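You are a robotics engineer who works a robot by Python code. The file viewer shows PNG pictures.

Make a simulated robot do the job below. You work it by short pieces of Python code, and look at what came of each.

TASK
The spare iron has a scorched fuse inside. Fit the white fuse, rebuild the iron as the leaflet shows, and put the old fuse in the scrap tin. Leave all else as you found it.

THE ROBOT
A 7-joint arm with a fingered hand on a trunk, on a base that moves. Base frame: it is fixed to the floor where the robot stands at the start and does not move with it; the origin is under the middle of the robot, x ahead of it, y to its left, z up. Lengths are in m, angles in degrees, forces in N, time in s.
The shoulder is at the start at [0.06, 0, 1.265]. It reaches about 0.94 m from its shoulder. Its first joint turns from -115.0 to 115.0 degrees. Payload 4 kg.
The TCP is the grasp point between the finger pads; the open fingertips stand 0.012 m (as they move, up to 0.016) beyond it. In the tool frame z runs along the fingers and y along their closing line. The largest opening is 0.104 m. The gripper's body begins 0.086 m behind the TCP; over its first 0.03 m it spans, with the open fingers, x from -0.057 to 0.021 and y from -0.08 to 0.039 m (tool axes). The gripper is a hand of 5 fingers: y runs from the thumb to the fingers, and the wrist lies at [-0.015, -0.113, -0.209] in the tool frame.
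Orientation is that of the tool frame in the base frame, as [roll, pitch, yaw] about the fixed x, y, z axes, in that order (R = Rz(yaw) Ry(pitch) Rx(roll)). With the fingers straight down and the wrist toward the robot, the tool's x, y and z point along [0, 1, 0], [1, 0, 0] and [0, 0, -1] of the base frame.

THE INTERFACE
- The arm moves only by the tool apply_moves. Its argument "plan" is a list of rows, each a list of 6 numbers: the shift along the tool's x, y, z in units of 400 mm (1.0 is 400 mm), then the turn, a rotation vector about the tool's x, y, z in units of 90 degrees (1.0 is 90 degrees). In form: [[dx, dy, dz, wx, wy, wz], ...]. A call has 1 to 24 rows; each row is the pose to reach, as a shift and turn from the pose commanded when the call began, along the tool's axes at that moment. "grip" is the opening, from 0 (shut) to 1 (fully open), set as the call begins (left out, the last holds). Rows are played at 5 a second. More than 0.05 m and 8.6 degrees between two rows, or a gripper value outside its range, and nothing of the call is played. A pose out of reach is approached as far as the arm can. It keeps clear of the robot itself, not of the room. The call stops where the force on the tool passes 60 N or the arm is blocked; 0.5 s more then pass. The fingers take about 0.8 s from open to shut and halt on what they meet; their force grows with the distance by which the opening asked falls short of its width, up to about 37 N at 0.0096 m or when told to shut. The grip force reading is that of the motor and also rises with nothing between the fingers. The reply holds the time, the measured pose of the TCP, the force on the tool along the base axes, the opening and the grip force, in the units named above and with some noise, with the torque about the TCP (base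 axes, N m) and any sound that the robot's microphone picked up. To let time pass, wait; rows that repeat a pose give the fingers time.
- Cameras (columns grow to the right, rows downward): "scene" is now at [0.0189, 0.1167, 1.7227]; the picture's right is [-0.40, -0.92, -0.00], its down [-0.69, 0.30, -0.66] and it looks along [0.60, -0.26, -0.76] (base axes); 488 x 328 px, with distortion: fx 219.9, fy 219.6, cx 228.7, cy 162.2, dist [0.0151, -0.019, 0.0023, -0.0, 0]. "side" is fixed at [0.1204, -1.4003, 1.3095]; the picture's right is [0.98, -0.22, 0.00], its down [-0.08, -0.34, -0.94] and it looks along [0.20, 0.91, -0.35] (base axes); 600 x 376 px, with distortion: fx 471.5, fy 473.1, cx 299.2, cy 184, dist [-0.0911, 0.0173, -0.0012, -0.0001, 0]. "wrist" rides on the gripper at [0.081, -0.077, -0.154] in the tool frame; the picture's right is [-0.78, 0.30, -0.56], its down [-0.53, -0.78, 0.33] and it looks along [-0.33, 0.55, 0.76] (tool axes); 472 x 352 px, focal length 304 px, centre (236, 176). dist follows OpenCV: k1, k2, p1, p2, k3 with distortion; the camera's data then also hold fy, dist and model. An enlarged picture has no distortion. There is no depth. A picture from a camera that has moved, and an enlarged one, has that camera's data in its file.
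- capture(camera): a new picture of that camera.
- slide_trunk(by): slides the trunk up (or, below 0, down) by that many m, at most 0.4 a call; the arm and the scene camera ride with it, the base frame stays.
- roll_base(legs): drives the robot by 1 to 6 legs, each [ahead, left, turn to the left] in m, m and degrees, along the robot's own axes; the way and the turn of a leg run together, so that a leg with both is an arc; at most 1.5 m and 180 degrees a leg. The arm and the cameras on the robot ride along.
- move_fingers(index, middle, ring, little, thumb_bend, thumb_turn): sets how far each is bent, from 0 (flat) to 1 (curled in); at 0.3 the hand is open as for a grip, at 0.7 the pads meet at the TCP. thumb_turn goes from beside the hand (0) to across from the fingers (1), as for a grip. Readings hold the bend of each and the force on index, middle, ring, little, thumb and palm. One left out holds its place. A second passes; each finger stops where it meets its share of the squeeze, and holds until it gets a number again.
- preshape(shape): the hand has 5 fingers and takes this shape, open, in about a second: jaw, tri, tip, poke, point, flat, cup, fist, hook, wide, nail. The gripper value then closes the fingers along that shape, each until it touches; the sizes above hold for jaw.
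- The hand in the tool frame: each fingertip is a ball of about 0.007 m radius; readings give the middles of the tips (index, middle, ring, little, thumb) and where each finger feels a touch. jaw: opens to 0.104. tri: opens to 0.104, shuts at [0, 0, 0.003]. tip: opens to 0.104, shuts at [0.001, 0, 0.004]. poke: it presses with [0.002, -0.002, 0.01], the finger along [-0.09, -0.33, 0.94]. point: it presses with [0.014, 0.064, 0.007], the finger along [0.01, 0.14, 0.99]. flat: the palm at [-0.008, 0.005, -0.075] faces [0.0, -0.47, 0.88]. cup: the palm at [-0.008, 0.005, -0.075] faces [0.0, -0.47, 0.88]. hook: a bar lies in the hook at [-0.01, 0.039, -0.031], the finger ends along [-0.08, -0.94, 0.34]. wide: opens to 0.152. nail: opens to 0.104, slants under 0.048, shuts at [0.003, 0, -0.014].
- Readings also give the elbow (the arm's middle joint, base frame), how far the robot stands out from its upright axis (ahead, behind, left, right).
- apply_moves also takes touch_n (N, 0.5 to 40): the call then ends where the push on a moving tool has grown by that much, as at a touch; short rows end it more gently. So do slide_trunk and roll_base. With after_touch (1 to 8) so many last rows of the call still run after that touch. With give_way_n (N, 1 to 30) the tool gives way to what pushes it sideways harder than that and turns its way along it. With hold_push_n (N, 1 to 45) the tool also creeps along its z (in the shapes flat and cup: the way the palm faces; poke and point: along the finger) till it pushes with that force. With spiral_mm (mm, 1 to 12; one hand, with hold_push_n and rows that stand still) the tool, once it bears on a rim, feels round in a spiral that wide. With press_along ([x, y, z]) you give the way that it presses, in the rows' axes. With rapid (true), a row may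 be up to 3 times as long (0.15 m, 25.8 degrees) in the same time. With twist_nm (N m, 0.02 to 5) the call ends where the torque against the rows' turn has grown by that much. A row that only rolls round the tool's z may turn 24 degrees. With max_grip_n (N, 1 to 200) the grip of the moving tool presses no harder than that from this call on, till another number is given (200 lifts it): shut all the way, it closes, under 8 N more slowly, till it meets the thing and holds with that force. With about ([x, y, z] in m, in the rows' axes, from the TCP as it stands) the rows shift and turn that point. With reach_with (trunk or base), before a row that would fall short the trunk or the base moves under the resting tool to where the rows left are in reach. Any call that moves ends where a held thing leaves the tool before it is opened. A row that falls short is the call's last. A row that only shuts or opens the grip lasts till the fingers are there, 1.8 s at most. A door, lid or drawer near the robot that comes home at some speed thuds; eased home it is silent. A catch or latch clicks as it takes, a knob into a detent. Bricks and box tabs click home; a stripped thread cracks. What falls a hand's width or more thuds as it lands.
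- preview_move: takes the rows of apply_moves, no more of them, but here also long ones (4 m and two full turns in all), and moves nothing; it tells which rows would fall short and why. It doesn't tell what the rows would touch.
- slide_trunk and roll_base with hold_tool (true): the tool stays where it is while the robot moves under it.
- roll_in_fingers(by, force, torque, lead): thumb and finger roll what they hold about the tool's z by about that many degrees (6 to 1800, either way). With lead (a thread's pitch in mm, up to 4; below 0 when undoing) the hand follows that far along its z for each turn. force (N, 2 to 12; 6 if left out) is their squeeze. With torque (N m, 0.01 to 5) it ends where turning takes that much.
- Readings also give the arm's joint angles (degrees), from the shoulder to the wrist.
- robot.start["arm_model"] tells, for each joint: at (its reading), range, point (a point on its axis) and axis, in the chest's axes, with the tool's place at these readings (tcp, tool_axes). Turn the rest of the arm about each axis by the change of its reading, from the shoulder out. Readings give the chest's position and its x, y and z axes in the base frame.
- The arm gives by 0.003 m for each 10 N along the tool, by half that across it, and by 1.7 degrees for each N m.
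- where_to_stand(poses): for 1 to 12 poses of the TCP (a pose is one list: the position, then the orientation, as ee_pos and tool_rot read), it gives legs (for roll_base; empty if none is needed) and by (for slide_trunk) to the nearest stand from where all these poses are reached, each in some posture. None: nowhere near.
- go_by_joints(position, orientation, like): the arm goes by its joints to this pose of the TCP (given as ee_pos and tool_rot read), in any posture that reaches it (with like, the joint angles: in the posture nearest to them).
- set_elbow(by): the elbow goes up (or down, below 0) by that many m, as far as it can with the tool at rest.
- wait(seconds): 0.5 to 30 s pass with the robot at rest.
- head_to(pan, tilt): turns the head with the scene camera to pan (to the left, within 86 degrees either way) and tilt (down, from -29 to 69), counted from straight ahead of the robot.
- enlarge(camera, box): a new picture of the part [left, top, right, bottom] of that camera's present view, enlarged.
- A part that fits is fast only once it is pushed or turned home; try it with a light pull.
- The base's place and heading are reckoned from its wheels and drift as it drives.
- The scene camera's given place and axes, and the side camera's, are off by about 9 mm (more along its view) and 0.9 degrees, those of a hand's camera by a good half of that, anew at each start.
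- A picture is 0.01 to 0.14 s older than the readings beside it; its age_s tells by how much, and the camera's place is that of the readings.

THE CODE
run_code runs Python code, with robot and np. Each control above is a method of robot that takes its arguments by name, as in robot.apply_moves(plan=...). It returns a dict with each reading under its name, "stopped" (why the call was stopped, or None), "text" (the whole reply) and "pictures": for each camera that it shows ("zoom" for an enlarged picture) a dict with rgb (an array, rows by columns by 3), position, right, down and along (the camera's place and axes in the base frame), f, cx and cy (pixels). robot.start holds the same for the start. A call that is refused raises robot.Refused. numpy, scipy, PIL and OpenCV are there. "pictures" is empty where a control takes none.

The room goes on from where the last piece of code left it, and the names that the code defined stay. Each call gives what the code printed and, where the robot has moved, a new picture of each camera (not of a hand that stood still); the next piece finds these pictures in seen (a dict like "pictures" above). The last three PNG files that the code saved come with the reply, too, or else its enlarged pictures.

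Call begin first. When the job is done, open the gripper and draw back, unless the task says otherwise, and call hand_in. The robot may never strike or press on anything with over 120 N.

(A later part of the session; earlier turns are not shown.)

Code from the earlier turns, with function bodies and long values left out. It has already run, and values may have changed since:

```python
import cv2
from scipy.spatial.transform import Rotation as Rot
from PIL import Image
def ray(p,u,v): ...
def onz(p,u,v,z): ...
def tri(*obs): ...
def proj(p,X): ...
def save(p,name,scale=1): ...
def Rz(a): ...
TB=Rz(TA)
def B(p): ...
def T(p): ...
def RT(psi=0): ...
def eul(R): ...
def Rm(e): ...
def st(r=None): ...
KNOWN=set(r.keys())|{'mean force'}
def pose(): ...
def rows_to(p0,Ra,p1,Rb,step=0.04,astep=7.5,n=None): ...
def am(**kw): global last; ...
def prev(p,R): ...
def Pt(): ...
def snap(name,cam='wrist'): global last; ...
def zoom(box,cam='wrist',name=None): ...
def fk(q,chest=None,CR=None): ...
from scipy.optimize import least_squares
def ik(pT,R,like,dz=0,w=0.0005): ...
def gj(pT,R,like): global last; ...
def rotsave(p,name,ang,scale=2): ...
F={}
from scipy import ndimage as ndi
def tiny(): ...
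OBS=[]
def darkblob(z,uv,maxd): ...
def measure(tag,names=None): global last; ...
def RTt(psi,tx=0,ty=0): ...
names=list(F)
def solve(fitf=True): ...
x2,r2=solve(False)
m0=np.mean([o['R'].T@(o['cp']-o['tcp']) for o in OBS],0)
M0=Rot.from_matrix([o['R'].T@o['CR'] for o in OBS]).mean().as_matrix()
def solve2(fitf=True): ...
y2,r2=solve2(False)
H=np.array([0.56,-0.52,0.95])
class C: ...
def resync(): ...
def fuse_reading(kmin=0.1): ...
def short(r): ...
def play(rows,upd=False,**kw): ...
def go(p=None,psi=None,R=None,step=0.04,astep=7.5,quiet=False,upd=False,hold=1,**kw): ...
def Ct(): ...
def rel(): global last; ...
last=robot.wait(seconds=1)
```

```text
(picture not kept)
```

```python
import time
for i,n in enumerate(names): F[n]=(x2[7+3*i:][:3]+y2[7+3*i:][:3])/2
rng=np.random.default_rng(1)
t0=time.time()
def measure(tag):
    p=snap(tag);out=[]
    for n in names:
        u,v=proj(p,F[n])
        if not(8<u<464 and 8<v<344): continue
        if u>245 and v>110: continue
        l=int(np.clip(u-40,0,392));t=int(np.clip(v-30,0,292))
        z=zoom([l,t,l+80,t+60])
        b=darkblob(z,proj(z,F[n]),45)
        if b is None: continue
        OBS.append(dict(tag=tag,n=n,xy=np.array([(b[1][0]-z['cx'])/z['f'],(b[1][1]-z['cy'])/z['f']]),tcp=z['tcp'],R=z['R'],cp=np.array(z['position']),CR=np.c_[z['right'],z['down'],z['along']],dia=b[2]/z['f']))
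        out.append(n)
    return out
k=0
for psi in (30,15,0,-20,-45,-70,-90,-60,-30,0,25):
    for j in range(3):
        tgt=np.array([0.60,-0.53]) if j!=1 else np.array([0.62,-0.36])
        off=(Rz(np.radians(psi))@[rng.uniform(-0.04,0.0),rng.uniform(-0.03,0.0),0])[:2]
        z=(0.875,0.89,0.94)[j]+rng.uniform(0,0.015)
        if j==2: off=(Rz(np.radians(psi))@[-0.04,0.04,0])[:2]
        tx,ty=(rng.uniform(-12,12,2) if j==2 else (0,0))
        r=go(list(tgt+off)+[z],R=RTt(psi,tx,ty),quiet=True,upd=True,hold=2)
        print(psi,j,measure('d%d'%k),end=' | ');k+=1
print(time.time()-t0,last['joint angles'])
tiny()
```

```text
30 0 ['h1', 'h2', 'h3', 'h4'] | 30 1 ['h1', 'h2'] | 30 2 ['h1', 'h2', 'h3', 'h4', 'h5'] | 15 0 ['h2', 'sock', 'h3', 'h4', 'h5'] | 15 1 ['h1', 'h2'] | 15 2 ['h1', 'h2', 'h3', 'h4'] | 0 0 ['sock', 'h3', 'h4'] | 0 1 ['h1', 'h2'] | 0 2 ['h1', 'h2', 'sock', 'h3', 'h4', 'h5'] | -20 0 ['sock', 'h3', 'h4'] | -20 1 ['h1', 'h2'] | -20 2 ['h2', 'sock', 'h3'] | -45 0 ['sock', 'h3', 'h4'] | -45 1 ['h1', 'h2'] | -45 2 ['h2', 'sock', 'h3'] | -70 0 ['sock', 'h3', 'h4'] | -70 1 ['h2', 'sock'] | -70 2 ['sock', 'h3'] | -90 0 ['sock', 'h3', 'h4'] | -90 1 ['h2', 'sock', 'h3', 'h5'] | -90 2 ['sock', 'h3', 'h4', 'h5'] | -60 0 ['sock', 'h3'] | -60 1 ['h1', 'h2', 'sock'] | -60 2 ['sock', 'h3'] | -30 0 ['sock', 'h3', 'h4', 'h5'] | -30 1 ['h1', 'h2'] | -30 2 ['h2', 'sock', 'h3'] | 0 0 ['sock', 'h3', 'h4'] | 0 1 ['h1', 'h2'] | 0 2 ['h1', 'h2', 'h3'] | 25 0 ['h3', 'h4', 'h5'] | 25 1 ['h1', 'h2'] | 25 2 ['h1', 'h2', 'h3', 'h4'] | 114.11923217773438 [67.5, 67.1, 4.9, 97.5, -114.8, -33.5, 28.7]
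at 149 s; pictures: scene, wrist, side, t.png
```

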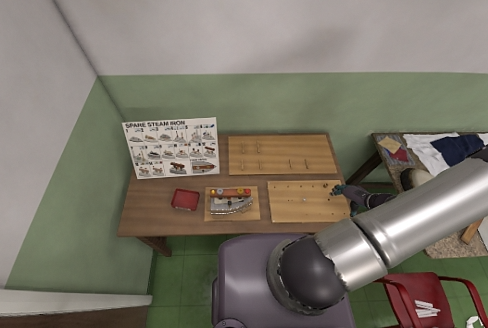

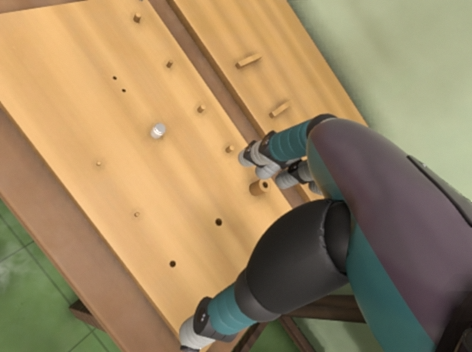

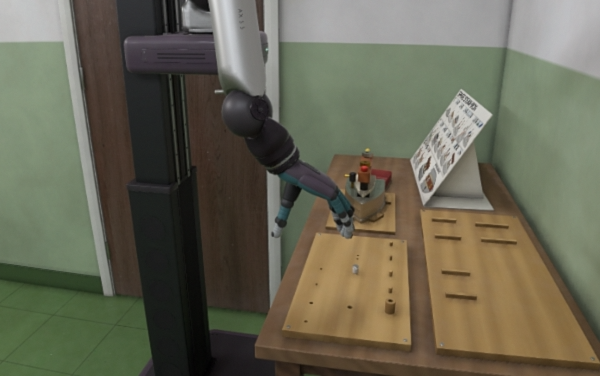

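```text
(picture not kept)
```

```python
tags=sorted({o['tag'] for o in OBS});V={t:[o for o in OBS if o['tag']==t] for t in tags}
m0=np.mean([V[t][0]['R'].T@(V[t][0]['cp']-V[t][0]['tcp']) for t in tags],0)
M0=Rot.from_matrix([V[t][0]['R'].T@V[t][0]['CR'] for t in tags]).mean().as_matrix()
print(m0,np.std([V[t][0]['R'].T@(V[t][0]['cp']-V[t][0]['tcp']) for t in tags],0),np.std([Rot.from_matrix(M0.T@V[t][0]['R'].T@V[t][0]['CR']).as_rotvec(degrees=True) for t in tags],0))
nF=len(names)
def ba(fitf=False,sp=0.0007,sr=0.1,spc=0.0006,src=0.1):
    def res(x):
        MR=M0@Rot.from_rotvec(x[3:6]).as_matrix();out=[]
        for i,t in enumerate(tags):
            e=x[7+3*nF+6*i:][:6];o=V[t][0]
            R=o['R']@Rot.from_rotvec(e[3:]).as_matrix();p=o['tcp']+e[:3]
            out+=list(e[:3]/sp)+list(np.degrees(e[3:])/sr)
            out+=list((p+R@m0-o['cp'])/spc)+list(Rot.from_matrix(o['CR'].T@R@M0).as_rotvec(degrees=True)/src)
            CR=R@MR;cp=p+R@(m0+x[:3])
            for o in V[t]:
                c=CR.T@(x[7+3*names.index(o['n']):][:3]-cp);out+=list((c[:2]/c[2]*(1+x[6])-o['xy'])*304.5/0.08)
        out.append(x[6]*(10 if fitf else 1e5))
        return np.array(out)
    x0=np.r_[np.zeros(7),np.concatenate([F[n] for n in names]),np.zeros(6*len(tags))]
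    s=least_squares(res,x0,loss='soft_l1',f_scale=2,x_scale=0.001,max_nfev=15)
    cov=np.linalg.inv(s.jac.T@s.jac)
    print('cost',s.cost,len(s.fun),'dpos',s.x[:3],'drot',np.degrees(s.x[3:6]),'df',s.x[6],'sd',np.sqrt(np.diag(cov))[:10])
    e=s.x[7+3*nF:].reshape(-1,6);print('pose err sd',e[:,:3].std(0),np.degrees(e[:,3:].std(0)))
    ec=np.array([V[t][0]['tcp']+e[i,:3]+V[t][0]['R']@Rot.from_rotvec(e[i,3:]).as_matrix()@m0-V[t][0]['cp'] for i,t in enumerate(tags)]);print('cam err sd',ec.std(0))
    for i,n in enumerate(names): print(n,T(s.x[7+3*i:][:3]))
    return s.x
xa=ba(False);xb=ba(True)
```

```text
[ 0.0816 -0.0775 -0.1539] [0.0008 0.001  0.0009] [0.0784 0.0748 0.0937]
cost 449.95181106018475 815 dpos [-0.0025  0.0004 -0.0027] drot [ 0.0372  0.003  -0.0406] df -1.7585767948596894e-08 sd [0.0004 0.0003 0.0009 0.0011 0.0011 0.0011 0.     0.0002 0.0002 0.0009]
pose err sd [0.0006 0.0006 0.0005] [0.0053 0.0067 0.0138]
cam err sd [0.0007 0.0006 0.0007]
h1 [ 0.6219 -0.3358  0.8143]
h2 [ 0.622  -0.3518  0.8145]
sock [ 0.6933 -0.5281  0.8363]
h3 [ 0.6232 -0.5287  0.8142]
h4 [ 0.5534 -0.529   0.815 ]
h5 [ 0.5539 -0.5838  0.8152]
cost 450.10243846420525 815 dpos [-0.0025  0.0005 -0.0026] drot [ 0.0343  0.0194 -0.0423] df -0.0002434044104422866 sd [0.0004 0.0004 0.0009 0.0011 0.0011 0.0012 0.0018 0.0002 0.0002 0.0009]
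pose err sd [0.0007 0.0006 0.0003] [0.0042 0.0045 0.0059]
cam err sd [0.0007 0.0006 0.0007]
h1 [ 0.6219 -0.3358  0.8143]
h2 [ 0.622  -0.3518  0.8145]
sock [ 0.6933 -0.5281  0.8364]
h3 [ 0.6232 -0.5287  0.8141]
h4 [ 0.5534 -0.529   0.8149]
h5 [ 0.5539 -0.5838  0.8153]
at 149 s; pictures: none, as the robot has not moved
```

```python
def ba(fitf=False,sp=0.0007,sr=0.08,spc=0.0007,src=0.06,x0=None):
    def res(x):
        MR=M0@Rot.from_rotvec(x[3:6]).as_matrix();out=[]
        for i,t in enumerate(tags):
            e=x[7+3*nF+6*i:][:6];o=V[t][0]
            R=o['R']@Rot.from_rotvec(e[3:]).as_matrix();p=o['tcp']+e[:3]
            out+=list(e[:3]/sp)+list(np.degrees(e[3:])/sr)
            out+=list((p+R@m0-o['cp'])/spc)+list(Rot.from_matrix(o['CR'].T@R@M0).as_rotvec(degrees=True)/src)
            CR=R@MR;cp=p+R@(m0+x[:3])
            for o in V[t]:
                c=CR.T@(x[7+3*names.index(o['n']):][:3]-cp);out+=list((c[:2]/c[2]*(1+x[6])-o['xy'])*304.5/0.08)
        out.append(x[6]*(10 if fitf else 1e5))
        return np.array(out)
    x=x0.copy()
    for it in range(4):
        r=res(x);J=np.array([(res(x+1e-6*e)-r)/1e-6 for e in np.eye(len(x))]).T
        w=1/np.sqrt(1+(r/3)**2)
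        x-=np.linalg.lstsq(J*w[:,None],r*w,rcond=None)[0]
    r=res(x);cov=np.linalg.inv(J.T@J)
    print('chi2',r@r,len(r)-len(x),'dpos',x[:3],'drot',np.degrees(x[3:6]),'df',x[6],'sd',np.sqrt(np.diag(cov))[:10])
    e=x[7+3*nF:].reshape(-1,6);print('pose err sd',e[:,:3].std(0),np.degrees(e[:,3:].std(0)))
    for i,n in enumerate(names): print(n,T(x[7+3*i:][:3]))
    return x
xa=ba(False,x0=xa);xb=ba(True,x0=xa)
```

```text
chi2 549.2309267935146 526 dpos [-0.0035  0.     -0.0025] drot [ 0.1949 -0.2149 -0.0737] df 9.38753884138534e-08 sd [0.0003 0.0003 0.0007 0.0009 0.0008 0.001  0.     0.0002 0.0002 0.0007]
pose err sd [0.0007 0.0006 0.0006] [0.0515 0.0584 0.07  ]
h1 [ 0.6214 -0.3353  0.8139]
h2 [ 0.6216 -0.3513  0.8139]
sock [ 0.6936 -0.5278  0.8354]
h3 [ 0.6234 -0.5286  0.813 ]
h4 [ 0.5535 -0.5292  0.8137]
h5 [ 0.5542 -0.5842  0.8137]
chi2 538.8607919502826 526 dpos [-0.0034 -0.0002 -0.0029] drot [ 0.1915 -0.2257 -0.0647] df 0.0021866742426194944 sd [0.0003 0.0003 0.0008 0.0009 0.0009 0.001  0.0014 0.0002 0.0002 0.0007]
pose err sd [0.0007 0.0006 0.0007] [0.0518 0.0585 0.0709]
h1 [ 0.6215 -0.3353  0.8139]
h2 [ 0.6217 -0.3513  0.8139]
sock [ 0.6936 -0.5278  0.8354]
h3 [ 0.6234 -0.5285  0.8131]
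h4 [ 0.5535 -0.5291  0.8137]
h5 [ 0.5542 -0.5842  0.8137]
at 149 s; pictures: none, as the robot has not moved
```

```python
MP=m0+xa[:3];MR=M0@Rot.from_rotvec(xa[3:6]).as_matrix()
for i,n in enumerate(names): F[n]=xa[7+3*i:][:3]
def fix(p):
    """corrected wrist camera, in TABLE frame"""
    CR=np.c_[p['right'],p['down'],p['along']]
    Rc=CR@M0.T;R=Rot.from_matrix([Rc,p['R']]).mean(weights=[0.6,0.4]).as_matrix()
    tcp=(p['tcp']+np.array(p['position'])-R@m0)/2
    q=dict(rgb=p['rgb'],f=p['f'],cx=p['cx'],cy=p['cy']);q['tcp']=T(tcp);q['R']=TB.T@R
    q['position']=q['tcp']+q['R']@MP;q['right'],q['down'],q['along']=(q['R']@MR).T
    return q
def tocam(p):
    q={k:p[k] for k in ('rgb','f','cx','cy','fy','dist') if k in p}
    for k in ('position','right','down','along'): q[k]=T(p[k])
    return q
def W(): return fix(snap('tmp'))
def wz(X,w=80,name=None):
    """wrist zoom around table point X"""
    u,v=proj(W(),X);h=w*352/472
    l=np.clip(u-w/2,0,472-w);t=np.clip(v-h/2,0,352-h)
    q=fix(zoom([l,t,l+w,t+h]))
    if name: Z[name]=q
    return q
Z={}
def projN(p,X):
    X=np.asarray(X,float)-p['position'];z=X@p['along']
    return np.stack([p['f']*(X@p['right'])/z+p['cx'],p.get('fy',p['f'])*(X@p['down'])/z+p['cy']],-1)
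def circ(c,r,a0=0,a1=360,n=72):
    a=np.radians(np.linspace(a0,a1,n));return np.array(c)+r*np.c_[np.cos(a),np.sin(a),0*a]
def draw(p,curves,s=1.5,pts=()):
    im=cv2.resize(p['rgb'],None,fx=s,fy=s,interpolation=cv2.INTER_CUBIC)
    cols=[(0,255,0),(0,255,255),(255,0,255),(60,120,255)]
    for i,c in enumerate(curves):
        uv=(projN(p,c)+0.5)*s-0.5
        for a in uv: cv2.circle(im,(int(round(a[0]*8)),int(round(a[1]*8))),6,cols[i%4],-1,cv2.LINE_AA,3)
    for X in pts:
        a=(projN(p,X)+0.5)*s-0.5;cv2.drawMarker(im,(int(round(a[0])),int(round(a[1]))),(255,255,255),cv2.MARKER_CROSS,10,1)
    return im
def mosaic(ims,name='m.png',cols=2):
    h=max(i.shape[0] for i in ims);w=max(i.shape[1] for i in ims);rows=(len(ims)+cols-1)//cols
    M=np.zeros((h*rows,w*min(cols,len(ims)),3),np.uint8)
    for k,i in enumerate(ims): M[(k//cols)*h:(k//cols)*h+i.shape[0],(k%cols)*w:(k%cols)*w+i.shape[1]]=i
    Image.fromarray(M).save(name)
go((0.60,-0.40,1.03),0,upd=True,quiet=True)
go((0.60,-0.16,1.03),0,upd=True);Z['i0']=W();a=wz((0.62,-0.06,0.93),250,'i0z')
go((0.60,-0.08,1.02),-50,upd=True);Z['i1']=W();b=wz((0.62,-0.06,0.93),250,'i1z')
print(last['joint angles'])
mosaic([draw(a,[],1.5),draw(b,[],1.5)])
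```

```text
t 153.5 stop: None | P [ 0.601  -0.1621  1.0294] rv [-0.1  0.1 -0. ] F [-0.4  0.1 -0.7] Tq [-0.04 -0.03 -0.03] w 0.1035 g 0.0 ff [0.1, 0.1, 0.0, 0.0, 0.0, 0.0]  []
t 155.6 stop: None | P [ 0.6003 -0.081   1.0193] rv [ -0.1  -0.2 -50.1] F [-0.1  0.7 -0.7] Tq [ 0.    0.02 -0.02] w 0.1035 g 0.0 ff [0.0, 0.1, 0.0, 0.0, 0.0, 0.0]  []
[-8.3, 59.5, 31.2, 121.9, 81.8, -62.7, -9.8]
at 156 s; pictures: scene, wrist, side, m.png
```

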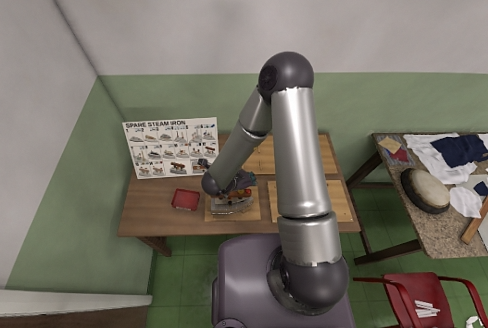

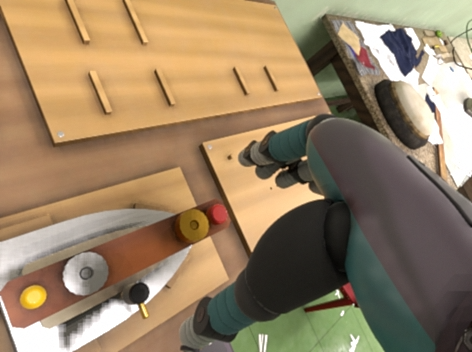

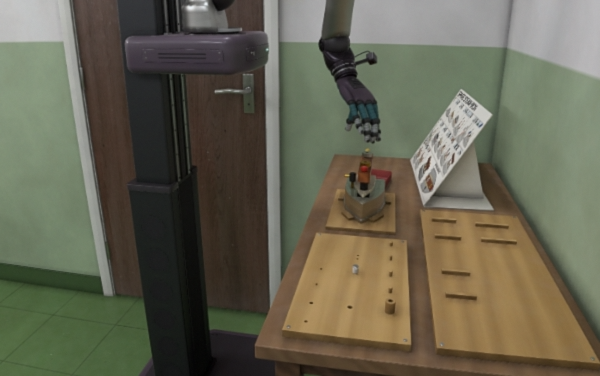

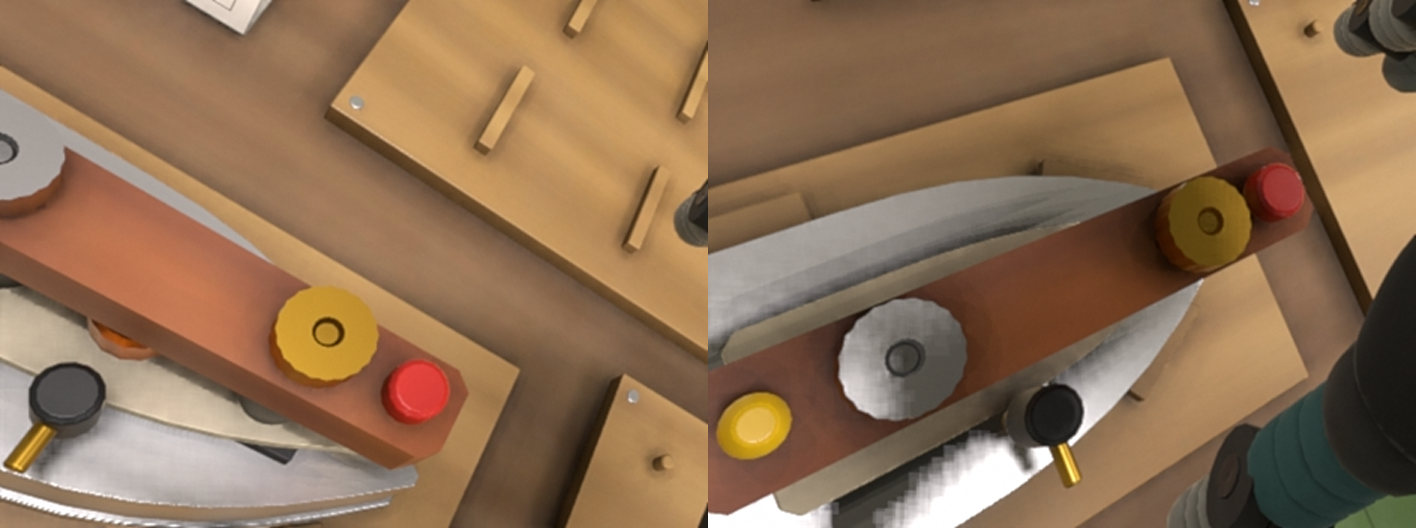

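```python
def mp(p,x,y,s=1.5,ox=0,oy=0): return (p,(x-ox+0.5)/s-0.5,(y-oy+0.5)/s-0.5)
a,b=Z['i0z'],Z['i1z']
G={}
for n,(p,q) in dict(brass=((328,331),(1211,220)),steel=((2,150),(903,357)),red=((419,388),(1280,188)),valve=((67,395),(1054,412))).items():
    X,e=tri(mp(a,*p),mp(b,*q,ox=708));G[n]=X;print(n,X,e)
print(onz(*mp(b,756,425,ox=708),0.957))
def edge_pts(p,c,r,a0=0,a1=360,n=72,srch=8,pol=0):
    im=cv2.GaussianBlur(p['rgb'].astype(np.float32),(0,0),1.0)
    P3=circ(c,r,a0,a1,n);uv=projN(p,P3);uo=projN(p,circ(c,r+1e-4,a0,a1,n));ut=projN(p,circ(c,r,a0+0.1,a1+0.1,n))-uv
    nn=np.c_[ut[:,1],-ut[:,0]];nn/=np.linalg.norm(nn,axis=1)[:,None];nn*=np.sign(((uo-uv)*nn).sum(1))[:,None]
    s=np.arange(-srch,srch+0.01,0.25);out=[]
    for k in range(n):
        q=uv[k]+s[:,None]*nn[k]
        if q.min()<1 or q[:,0].max()>im.shape[1]-2 or q[:,1].max()>im.shape[0]-2: continue
        v=np.stack([ndi.map_coordinates(im[...,ch],[q[:,1],q[:,0]],order=1) for ch in range(3)],1)
        d=v[4:]-v[:-4];g=np.linalg.norm(d,axis=1) if pol==0 else pol*d.sum(1)
        j=g.argmax()
        if j in (0,len(g)-1) or g[j]<3: continue
        out.append((q[j+2],g[j]))
    return out
def fitc(views,c,r,fz=True,fr=True,a0=0,a1=360,srch=(10,5,3),pol=0,verbose=True):
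    x=np.r_[c,r].astype(float)
    for sr in srch:
        E=[edge_pts(p,x[:3],x[3],a0,a1,srch=sr,pol=pol) for p in views]
        def res(y):
            o=[]
            for p,e in zip(views,E):
                if not e: continue
                uv=np.array([k[0] for k in e]);d=np.outer((uv[:,0]-p['cx'])/p['f'],p['right'])+np.outer((uv[:,1]-p['cy'])/p['f'],p['down'])+p['along']
                X=p['position']+d*((y[2]-p['position'][2])/d[:,2])[:,None]
                o+=list((np.linalg.norm(X[:,:2]-y[:2],axis=1)-y[3])*1000)
            return np.r_[o,(y[2]-c[2])*(1 if fz else 1e6),(y[3]-r)*(1 if fr else 1e6)]
        s=least_squares(res,x,loss='cauchy',f_scale=0.15,x_scale=0.001);x=s.x
    if verbose: print('fit',x,'med res mm',np.median(np.abs(s.fun)).round(3),len(s.fun)-2)
    return x
xs=fitc([b],G['steel'],0.014,fz=False);xb_=fitc([a,b],G['brass'],0.014)
cur=[circ(xs[:3],xs[3]),circ(xb_[:3],xb_[3]),circ(G['red'],0.007),circ(G['valve'],0.008)]
mosaic([draw(a,cur,1.2),draw(b,cur,1.2)])
sd=tocam(zoom([335,140,405,200],'side'));save(sd,'s.png',1.3)
```

```text
brass [ 0.6143 -0.0981  0.9506] [0.00010612046571953558, 0.00010612046571952842]
steel [ 0.614 -0.012  0.948] [0.00042227599779519326, 0.0004222759977952219]
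red [ 0.615  -0.1281  0.9459] [0.00027207085657614613, 0.0002720708565762431]
valve [ 0.581  -0.0522  0.9002] [0.0004419660222840764, 0.00044196602228404344]
[0.6128 0.0185 0.957 ]
fit [ 0.6134 -0.012   0.948   0.0135] med res mm 0.083 69
fit [ 0.6143 -0.0982  0.9502  0.0133] med res mm 0.109 132
at 156 s; pictures: m.png, s.png
```

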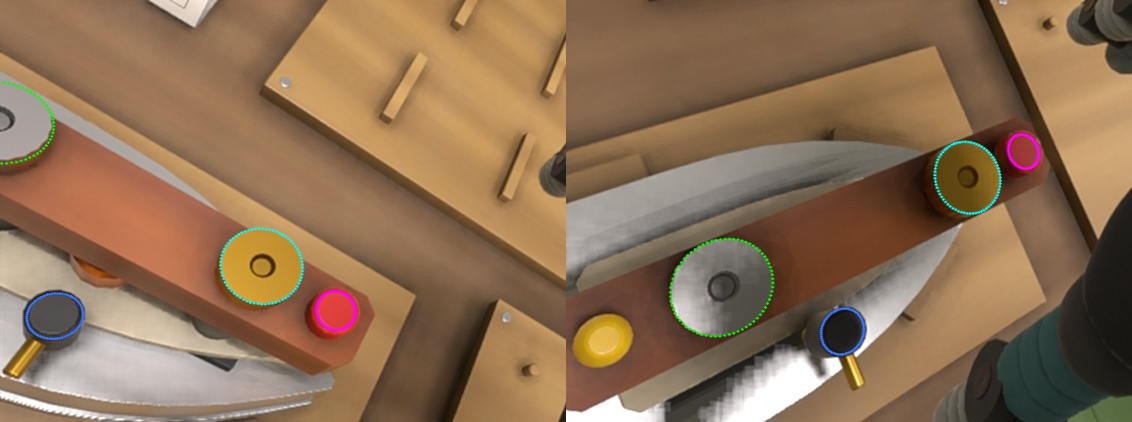

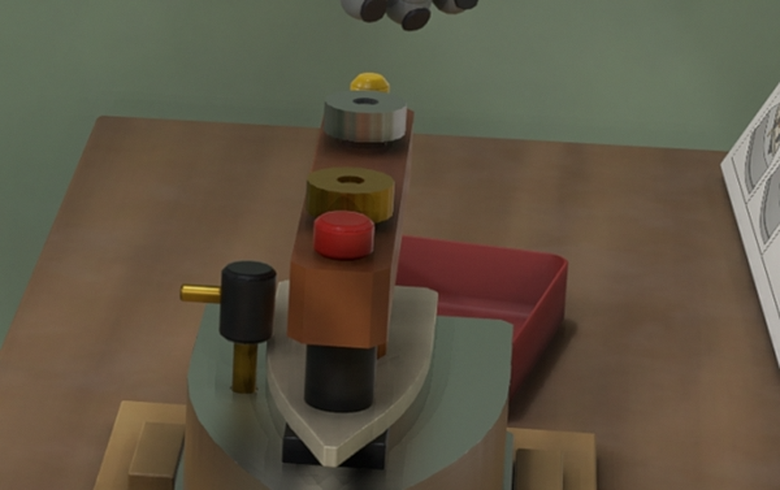

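```python
go((0.60,-0.25,1.02),0,upd=True,quiet=True)
def grip(g,n=5,**kw):
    return play([[0]*6]*n,grip=float(g),**kw)
ims=[]
for sh in ('tip','tri','nail'):
    last=robot.preshape(shape=sh)
    for g in (0.5,0.4,0.3,0.25,0.15,0.05):
        r=grip(g);ft=np.array(r['fingertips'])*1000
        print(sh,g,r['grip_width'],ft[0].round(1),ft[1].round(1),ft[2].round(1),ft[4].round(1))
        if g==0.25:
            s_=tocam(snap('tmp','side'));u,v=proj(s_,Pt());z=zoom([u-50,v-55,u+50,v+20],'side');ims.append(cv2.resize(z['rgb'],(472,354)))
            ims.append(wz(Pt(),200)['rgb'])
mosaic([ims[0],ims[2],ims[4],ims[1],ims[3],ims[5]],cols=3)
```

```text
tip 0.5 0.052 [-0.7 32.7  4.3] [ -9.   -4.3 -46.9] [-25.   -7.  -56.5] [ -0.2 -34.2   3.4]
tip 0.4 0.0383 [ 0.2 27.7  3. ] [ -9.   -4.3 -46.9] [-25.   -7.  -56.5] [ -0.5 -28.6   3. ]
tip 0.3 0.0311 [ 0.1 22.   3.8] [ -9.   -4.3 -46.9] [-25.   -7.  -56.5] [  0.  -23.7   3.2]
tip 0.25 0.0267 [ 0.5 20.   4.6] [ -9.   -4.3 -46.9] [-25.1  -6.6 -56.2] [ -0.1 -21.2   2.9]
tip 0.15 0.0151 [-0.2 14.7  3.9] [ -9.   -4.3 -46.9] [-25.1  -6.6 -56.2] [  0.8 -15.9   3. ]
tip 0.05 0.0051 [0.7 9.8 3.9] [ -9.   -4.3 -46.9] [-25.   -6.2 -56.3] [ -0.2 -10.3   2.8]
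tri 0.5 0.0516 [ 8.7 33.   3.9] [-8.8 33.3  3.8] [-25.6  -7.3 -55.1] [  0.  -33.1   3.3]
tri 0.4 0.0413 [ 8.9 27.   4.8] [-8.7 28.2  4. ] [-25.6  -7.3 -55.1] [  0.3 -29.    2.7]
tri 0.3 0.0327 [ 9.1 22.7  3.6] [-8.9 23.1  3.4] [-23.8  -7.  -55.5] [  0.2 -23.6   3.2]
tri 0.25 0.0255 [ 8.5 19.3  4.2] [-9.  19.3  4.4] [-24.7  -7.7 -55.6] [  0.  -21.1   3.2]
tri 0.15 0.0168 [ 8.3 13.5  2.4] [-8.7 13.8  3. ] [-24.7  -7.7 -55.6] [  0.  -15.6   2.9]
tri 0.05 0.006 [ 9.3 10.4  3.7] [-7.5  9.2  3.8] [-24.3  -7.5 -55.8] [ -0.2 -11.    2.4]
nail 0.5 0.0524 [  0.1  33.  -11.2] [ -8.7  -3.9 -47. ] [-24.8  -6.6 -54.5] [ -0.1 -33.3 -12. ]
nail 0.4 0.0429 [  1.   27.1 -14.5] [ -8.7  -3.9 -47. ] [-24.8  -6.6 -54.5] [  0.4 -30.  -14.3]
nail 0.3 0.0311 [  1.8  23.7 -14.1] [ -8.7  -3.9 -47. ] [-24.8  -6.6 -54.5] [  2.  -23.6 -14.6]
nail 0.25 0.0269 [  3.4  19.8 -13.4] [ -8.7  -3.9 -47. ] [-24.8  -6.6 -54.5] [  2.2 -21.1 -15.3]
nail 0.15 0.0154 [  2.5  15.  -13.3] [ -8.7  -3.9 -47. ] [-24.8  -6.6 -54.5] [  3.1 -14.9 -14.8]
nail 0.05 0.0054 [  4.1   9.8 -15.2] [ -8.2  -3.9 -47.1] [-24.8  -6.6 -54.5] [  2.7 -11.  -14.5]
at 191 s; pictures: scene, wrist, side, m.png
```

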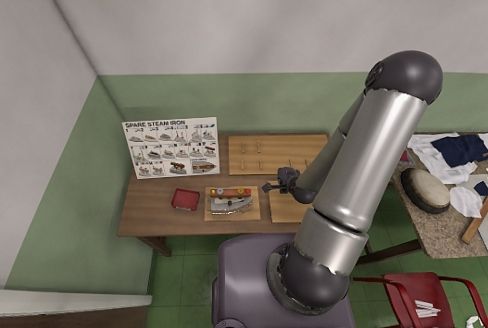

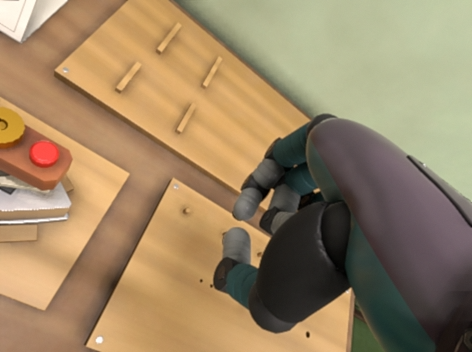

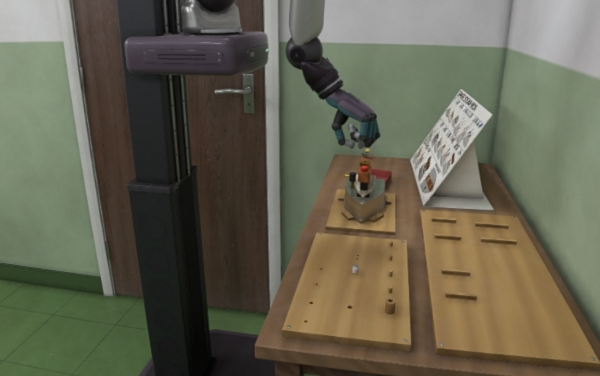

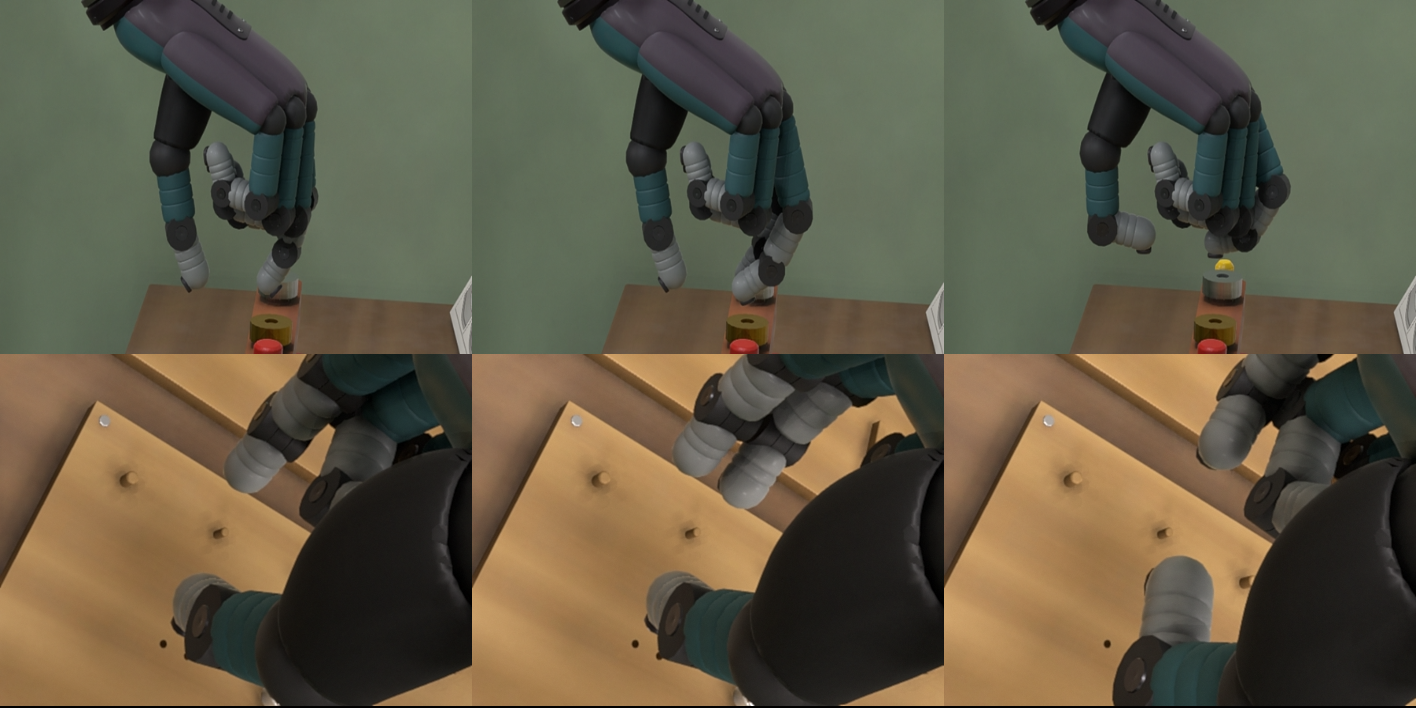

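```python
last=robot.preshape(shape='tri');grip(0.3)
SD=tocam(snap('tmp','side'))
so=[]
for n in ('h3','h4','h5','h1','h2','sock'):
    u,v=proj(SD,T(F[n]));z=tocam(zoom([u-50,v-31,u+50,v+31],'side'));Z['s_'+n]=z
ims=[draw(Z['s_h3'],[],1,pts=[T(F[n]) for n in names]),draw(Z['s_h5'],[],1,pts=[T(F[n]) for n in names]),draw(Z['s_h1'],[],1,pts=[T(F[n]) for n in names])]
Z['s_iron']=tocam(zoom([320,140,420,202],'side'));ims.append(draw(Z['s_iron'],[],1,pts=[G['valve'],xs[:3],xb_[:3]]))
mosaic(ims)
```

```text
at 194 s; pictures: scene, wrist, side, m.png
```

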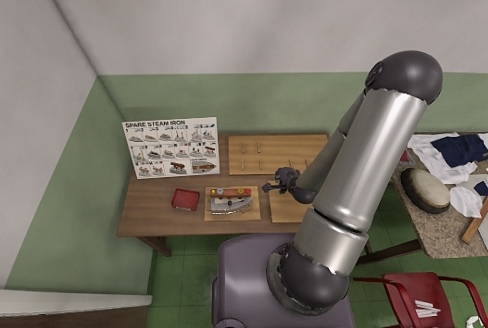

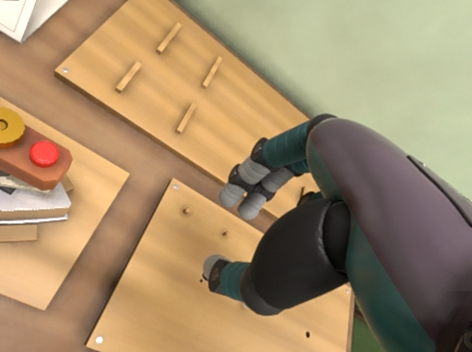

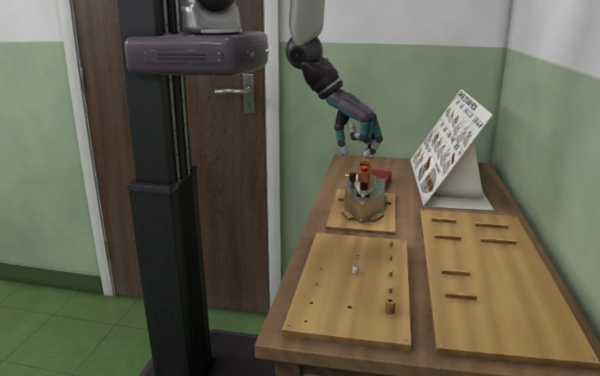

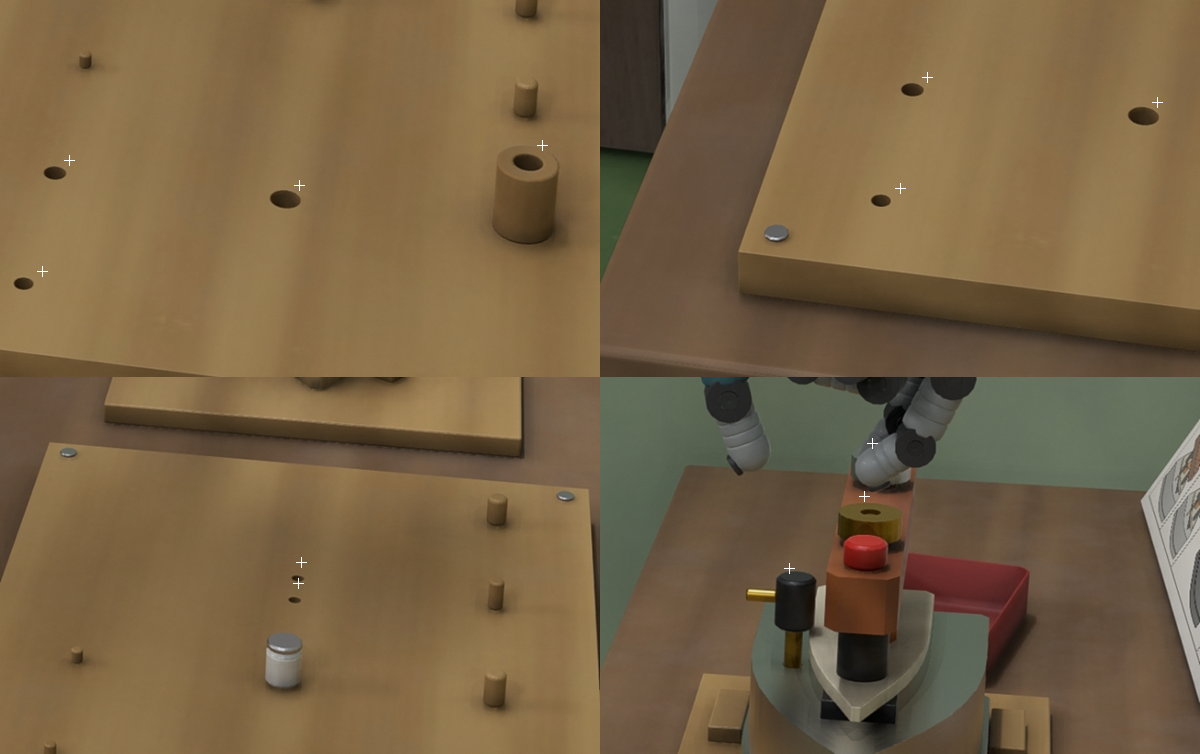

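```python
so=[('s_h3',T(F['h3']),(285.3,199)),('s_h3',T(F['h4']),(54.7,173)),('s_h3',T(F['h5']),(23.5,283.5)),('s_h3',T(F['sock']),(527.5,162)),('s_h1',T(F['h1']),(297.5,201)),('s_h1',T(F['h2']),(294.3,223)),('s_iron',xb_[:3],(270.5,135)),('s_iron',G['valve'],(196,202))]
def sfix(p,x=None):
    x=SX if x is None else x
    q=dict(p);dR=Rot.from_rotvec(x[3:]).as_matrix();q['position']=p['position']+x[:3]
    for k in ('right','down','along'): q[k]=dR@p[k]
    return q
def fit_side():
    s=least_squares(lambda x:np.r_[np.concatenate([projN(sfix(Z[k],x),X)-uv for k,X,uv in so]),x[:3]/0.02,x[3:]/0.03],np.zeros(6),x_scale=0.001)
    print(s.x,s.fun[:-6].round(1));return s.x
SX=fit_side()
def sz(X,w=100):
    u,v=proj(sfix(SD),X);h=w*376/600
    l=np.clip(u-w/2,0,600-w);t=np.clip(v-h/2,0,376-h)
    return sfix(tocam(zoom([l,t,l+w,t+h],'side')))
def onv(p,x,y,v):
    o,d=ray(p,x,y);return o+d*(v-o[1])/d[1]
go((0.60,-0.03,1.03),0,upd=True,quiet=True)
a=wz((0.613,0.0,0.945),130,'y0')
s=sz((0.614,-0.1,0.935),50);Z['s1']=s
go((0.60,0.03,1.01),-30,upd=True,quiet=True)
b=wz((0.613,0.0,0.945),130,'y1')
mosaic([a['rgb'],b['rgb'],s['rgb']],cols=3)
```

```text
[ 0.0155  0.002   0.0003  0.0045 -0.0001  0.0164] [-0.6  1.5  0.2 -0.3  0.5 -0.3  0.1  0.6 -0.2 -1.1 -0.2 -1.6 -0.4 -1.8  0.5  2.9]
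at 198 s; pictures: scene, wrist, side, m.png
```

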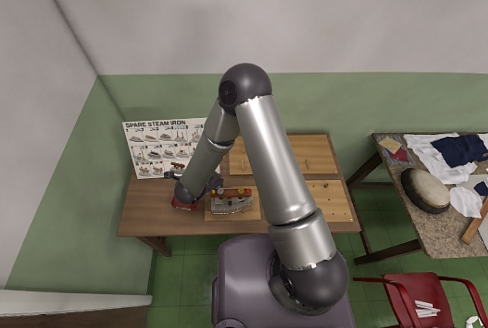

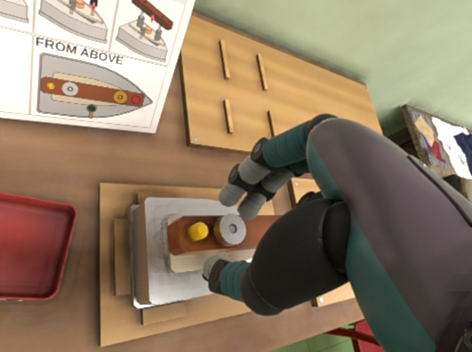

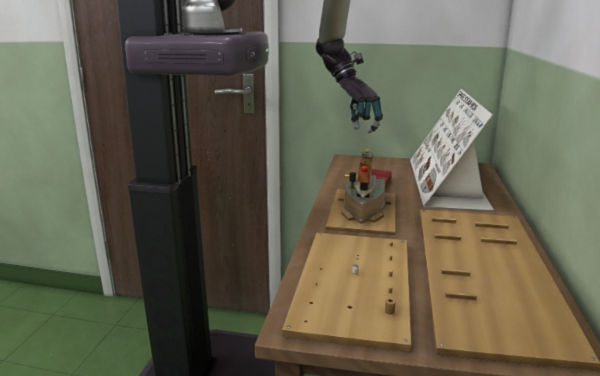

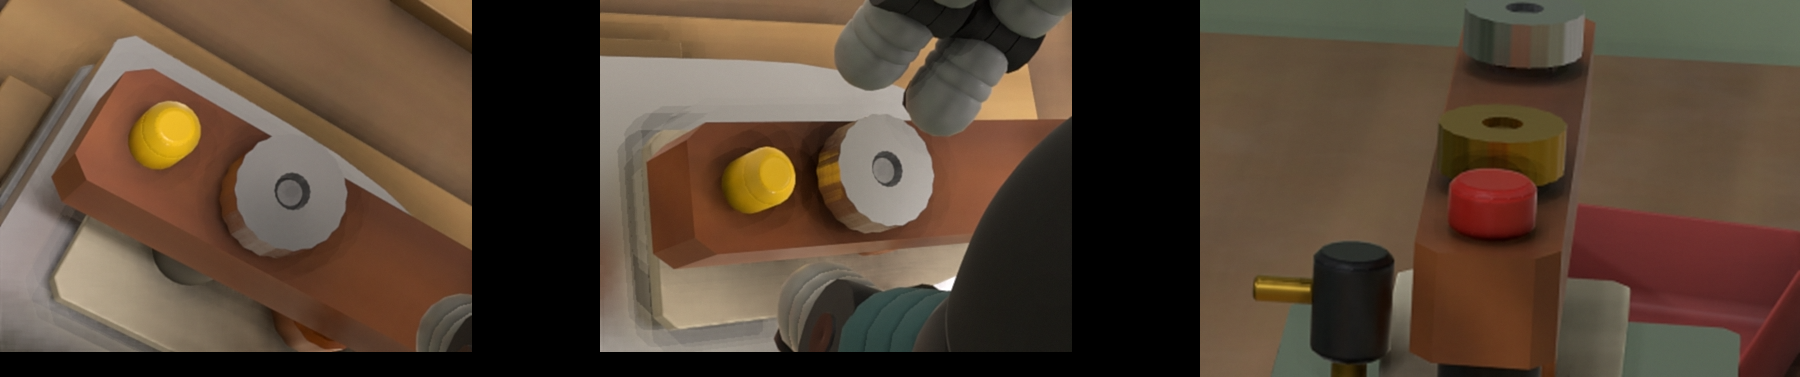

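```python
a,b,s=Z['y0'],Z['y1'],Z['s1']
print('yellow top',tri((a,175,126),(b,173,174),(Z['i1z'],(756-708+.5)/1.5-.5,425.5/1.5-.5)))
print('steel',fitc([a,b,Z['i1z']],xs[:3],0.0135))
print('handle corners',tri((a,152,70),(b,106,123)),tri((a,76,153),(b,93,222)),tri((a,124,71),(b,88,138)))
print('side: red top',onv(s,293,184,-0.128),'red bottom front',onv(s,292,237,-0.137),'red L/R',onv(s,249,205,-0.128),onv(s,337,205,-0.128))
print('brass top',onv(s,302,123,-0.098),'steel top',onv(s,324,8,-0.012),'steel bottom front',onv(s,324,67,-0.0255))
print('handle end top',onv(s,242,250,-0.142),onv(s,342,254,-0.142),'bottom',onv(s,236,362,-0.142))
print('valve top',onv(s,153,255,-0.052),'bottom front',onv(s,150,360,-0.061),'pin',onv(s,54,289,-0.052))
s=Z['s_h1'];s=sfix(s)
for n,uv in dict(peg1=(497,147),peg2=(495.5,230),peg3=(494.5,324),pin1=(77,282),fuse=(283,300)).items(): print(n,'base',onz(s,*uv,0.8137))
s=sfix(Z['s_h3'])
for n,uv in dict(peg4=(525,111),pin2=(85,64),sock=(524,225)).items(): print(n,'base',onz(s,*uv,0.8137))
print('dia h3,h4,h5',[np.mean([o['dia']*np.linalg.norm(F[n]-o['cp']) for o in OBS if o['n']==n]).round(4) for n in names],names)
```

```text
yellow top (array([0.6133, 0.0184, 0.9496]), [0.0010207633036549413, 0.0008312993591847518, 0.0005260696639776505])
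fit [ 0.6134 -0.0118  0.9491  0.0134] med res mm 0.093 162
steel [ 0.6134 -0.0118  0.9491  0.0134]
handle corners (array([0.6281, 0.0274, 0.9358]), [0.0005633439544934604, 0.0005633439544934634]) (array([0.6052, 0.0312, 0.9316]), [0.0006215783893600043, 0.0006215783893599657]) (array([0.6243, 0.0326, 0.9366]), [0.0004263630129204824, 0.0004263630129203197])
side: red top [ 0.6146 -0.128   0.9456] red bottom front [ 0.6154 -0.137   0.9371] red L/R [ 0.6058 -0.128   0.9404] [ 0.6238 -0.128   0.9416]
brass top [ 0.6142 -0.098   0.9494] steel top [ 0.6133 -0.012   0.9496] steel bottom front [ 0.6147 -0.0255  0.9399]
handle end top [ 0.6057 -0.142   0.9353] [ 0.626  -0.142   0.9358] bottom [ 0.6056 -0.142   0.9109]
valve top [ 0.5805 -0.052   0.9021] bottom front [ 0.5816 -0.061   0.8805] pin [ 0.5588 -0.052   0.8925]
peg1 base [ 0.6916 -0.2793  0.8137]
peg2 base [ 0.6921 -0.3429  0.8137]
peg3 base [ 0.6928 -0.4068  0.8137]
pin1 base [ 0.5521 -0.4077  0.8137]
fuse base [ 0.6223 -0.4055  0.8137]
peg4 base [ 0.6932 -0.4669  0.8137]
pin2 base [ 0.5526 -0.4677  0.8137]
sock base [ 0.694  -0.5277  0.8137]
dia h3,h4,h5 [np.float64(0.0053), np.float64(0.0053), np.float64(0.0093), np.float64(0.009), np.float64(0.0071), np.float64(0.0058)] ['h1', 'h2', 'sock', 'h3', 'h4', 'h5']
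at 198 s; pictures: none, as the robot has not moved
```

```python
Z['orig_side']=sz((0.614,-0.06,0.93),100)
go((0.615,-0.128,1.0),0,upd=True,quiet=True)
last=robot.preshape(shape='tip');grip(0.27)
go((0.615,-0.128,0.972),0,upd=True)
def axis_at(p,z,off=(0,0)):
    o=p['tcp']+p['R']@[off[0],off[1],0];d=p['R'][:,2];return o+d*(z-o[2])/d[2]
a=wz((0.615,-0.128,0.9457),100)
x=fitc([a],[0.615,-0.128,0.9457],0.0073,fz=False,srch=(8,4,3))
print('axis',axis_at(a,0.9457),Ct())
mosaic([draw(a,[circ(x[:3],x[3]),circ(x[:3]-[0,0,0.0095],0.009)],1.5,pts=[axis_at(a,0.9457)])])
```

```text
t 204.0 stop: None | P [ 0.6136 -0.1269  0.9726] rv [ 0.1 -0.1 -0. ] F [-0.2  0.2 -0.5] Tq [-0.01  0.02  0.01] w 0.0264 g 0.1 ff [0.1, 0.1, 0.0, 0.0, 0.0, 0.1]  []
fit [ 0.6154 -0.1281  0.9457  0.0077] med res mm 0.088 62
axis [ 0.6136 -0.1269  0.9457] [ 0.6149 -0.1279  0.9721]
at 204 s; pictures: scene, wrist, side, m.png
```

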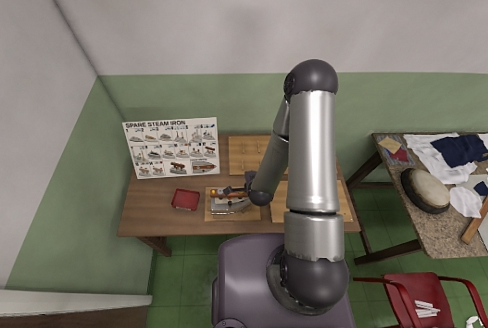

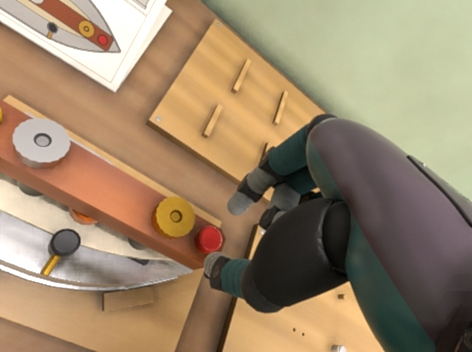

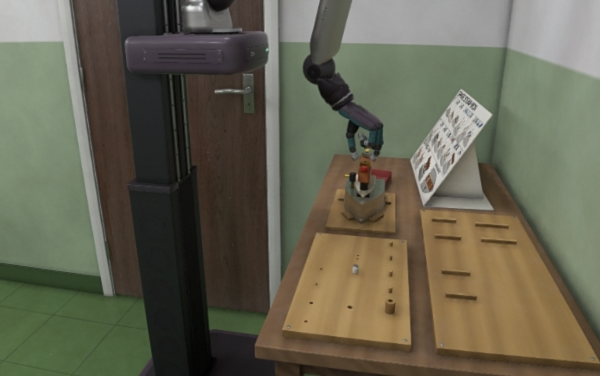

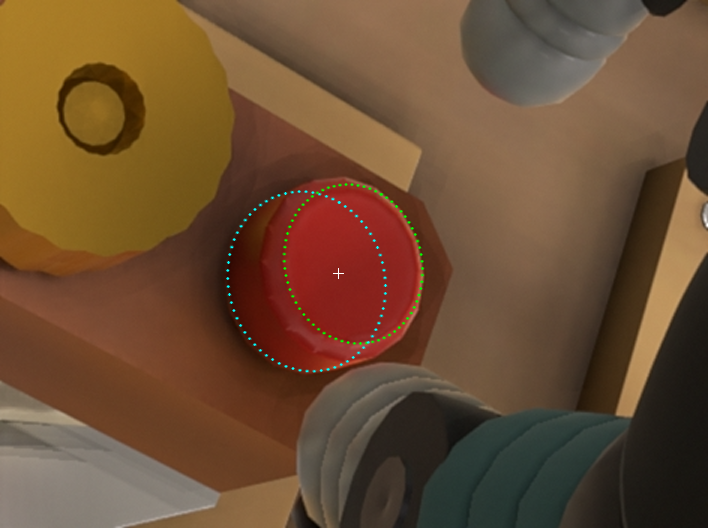

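```python
def nudge(du=0,dv=0,dz=0,**kw):
    kw.setdefault('quiet',True)
    return go(Ct()+[du,dv,dz],**kw)
def offs(c,r,w=100,show=None,a0=0,a1=360,fr=False,srch=(12,6,3),pol=0,off=(0,0)):
    a=wz(c,w);x=fitc([a],c,r,fz=False,fr=fr,a0=a0,a1=a1,srch=srch,verbose=False,pol=pol)
    d=x[:3]-axis_at(a,c[2],off)
    print('target',x,'offset mm',(d[:2]*1000).round(2),'tcp z',a['tcp'][2].round(4))
    if show is not None: show.append(draw(a,[circ(x[:3],x[3])],1.0,pts=[axis_at(a,c[2],off)]))
    return d[:2],x
RED=np.array([0.6152,-0.1281,0.9457])
nudge(0.0018,-0.0012,-0.016)
sh=[];d,x=offs(RED,0.0077,show=sh)
sh.append(sz(RED,60)['rgb']);mosaic(sh);st()
```

```text
target [ 0.6159 -0.1288  0.9457  0.0077] offset mm [-0.61  0.04] tcp z 0.9565
t 204.6 stop: None | P [ 0.6166 -0.1292  0.9568] rv [ 0.2 -0.  -0. ] F [-0.4  0.4  0.5] Tq [-0.02 -0.02  0.01] w 0.0264 g 0.0 ff [0.0, 0.0, 0.0, 0.0, 0.0, 0.0]  []
at 205 s; pictures: scene, wrist, side, m.png
```

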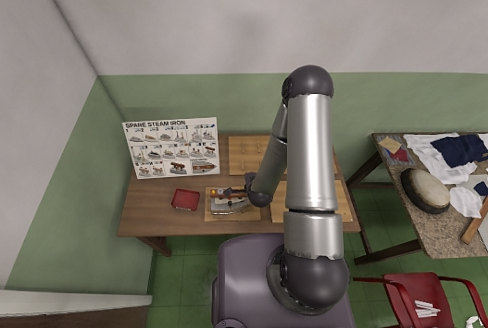

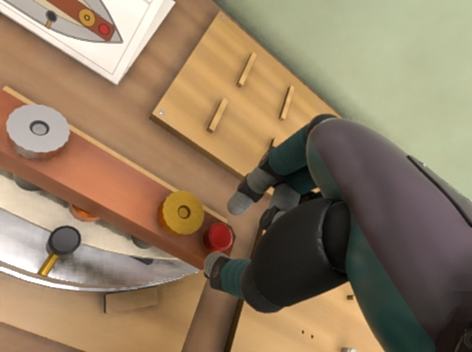

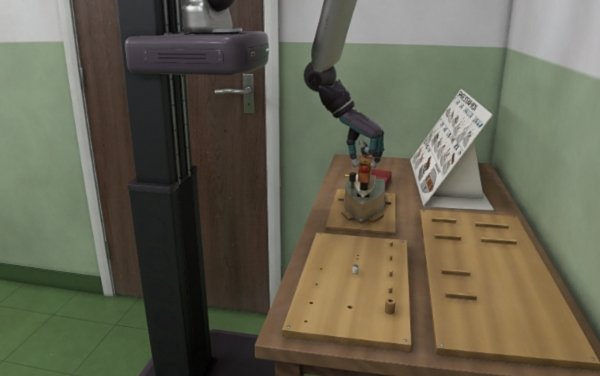

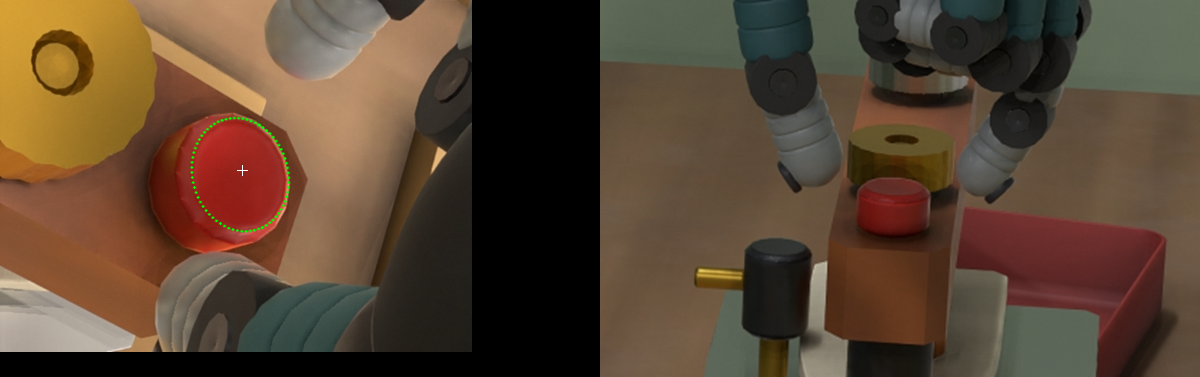

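```python
def down(dz,touch=2.0,step=0.002,**kw):
    n=int(np.ceil(abs(dz)/step));p1=C.p+np.array([0,0,-dz])
    rows=rows_to(C.p,C.R,p1,C.R,n=min(n,22));rows+=[rows[-1]]*2
    r=play(rows,touch_n=touch,**kw);st();return r
def up(dz,step=0.002,**kw):
    n=int(np.ceil(abs(dz)/step));p1=C.p+np.array([0,0,dz])
    rows=rows_to(C.p,C.R,p1,C.R,n=min(n,21));rows+=[rows[-1]]*3
    r=play(rows,**kw);return r
def mf(r=None):
    r=r or last
    return T(r['mean force']).round(2) if 'mean force' in r else None
def tips(): return (np.array(last['fingertips'])[[0,1,4]]*1000).round(1).tolist()
nudge(-0.0003,0,0)
r=grip(0.22);print(mf())
down(0.0095,touch=2.5)
r=grip(0.0,n=8,max_grip_n=8);st();print(mf(),tips())
mosaic([wz(RED,100)['rgb'],sz(RED,60)['rgb']])
```

```text
[-0.    0.03 -0.35]
t 207.9 stop: None | P [ 0.6159 -0.1292  0.947 ] rv [ 0.2 -0.1 -0. ] F [-0.6 -0.4 -0.6] Tq [ 0.02 -0.    0.  ] w 0.0219 g 0.0 ff [0.0, 0.1, 0.1, 0.0, 0.1, 0.1]  []
t 210.4 stop: None | P [ 0.6171 -0.1312  0.9473] rv [ 0.1 -0.2 -0.1] F [ 1.4 -2.7  4.8] Tq [-0.01 -0.01 -0.01] w 0.0031 g 7.8 ff [0.0, 0.0, 0.0, 0.1, 0.1, 0.0]  [('heard', 'pop')]
[ 0.92 -0.84  4.85] [[0.5, 6.1, 4.1], [-7.9, -2.9, -58.7], [-1.0, -12.7, 2.0]]
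at 210 s; pictures: scene, wrist, side, m.png
```

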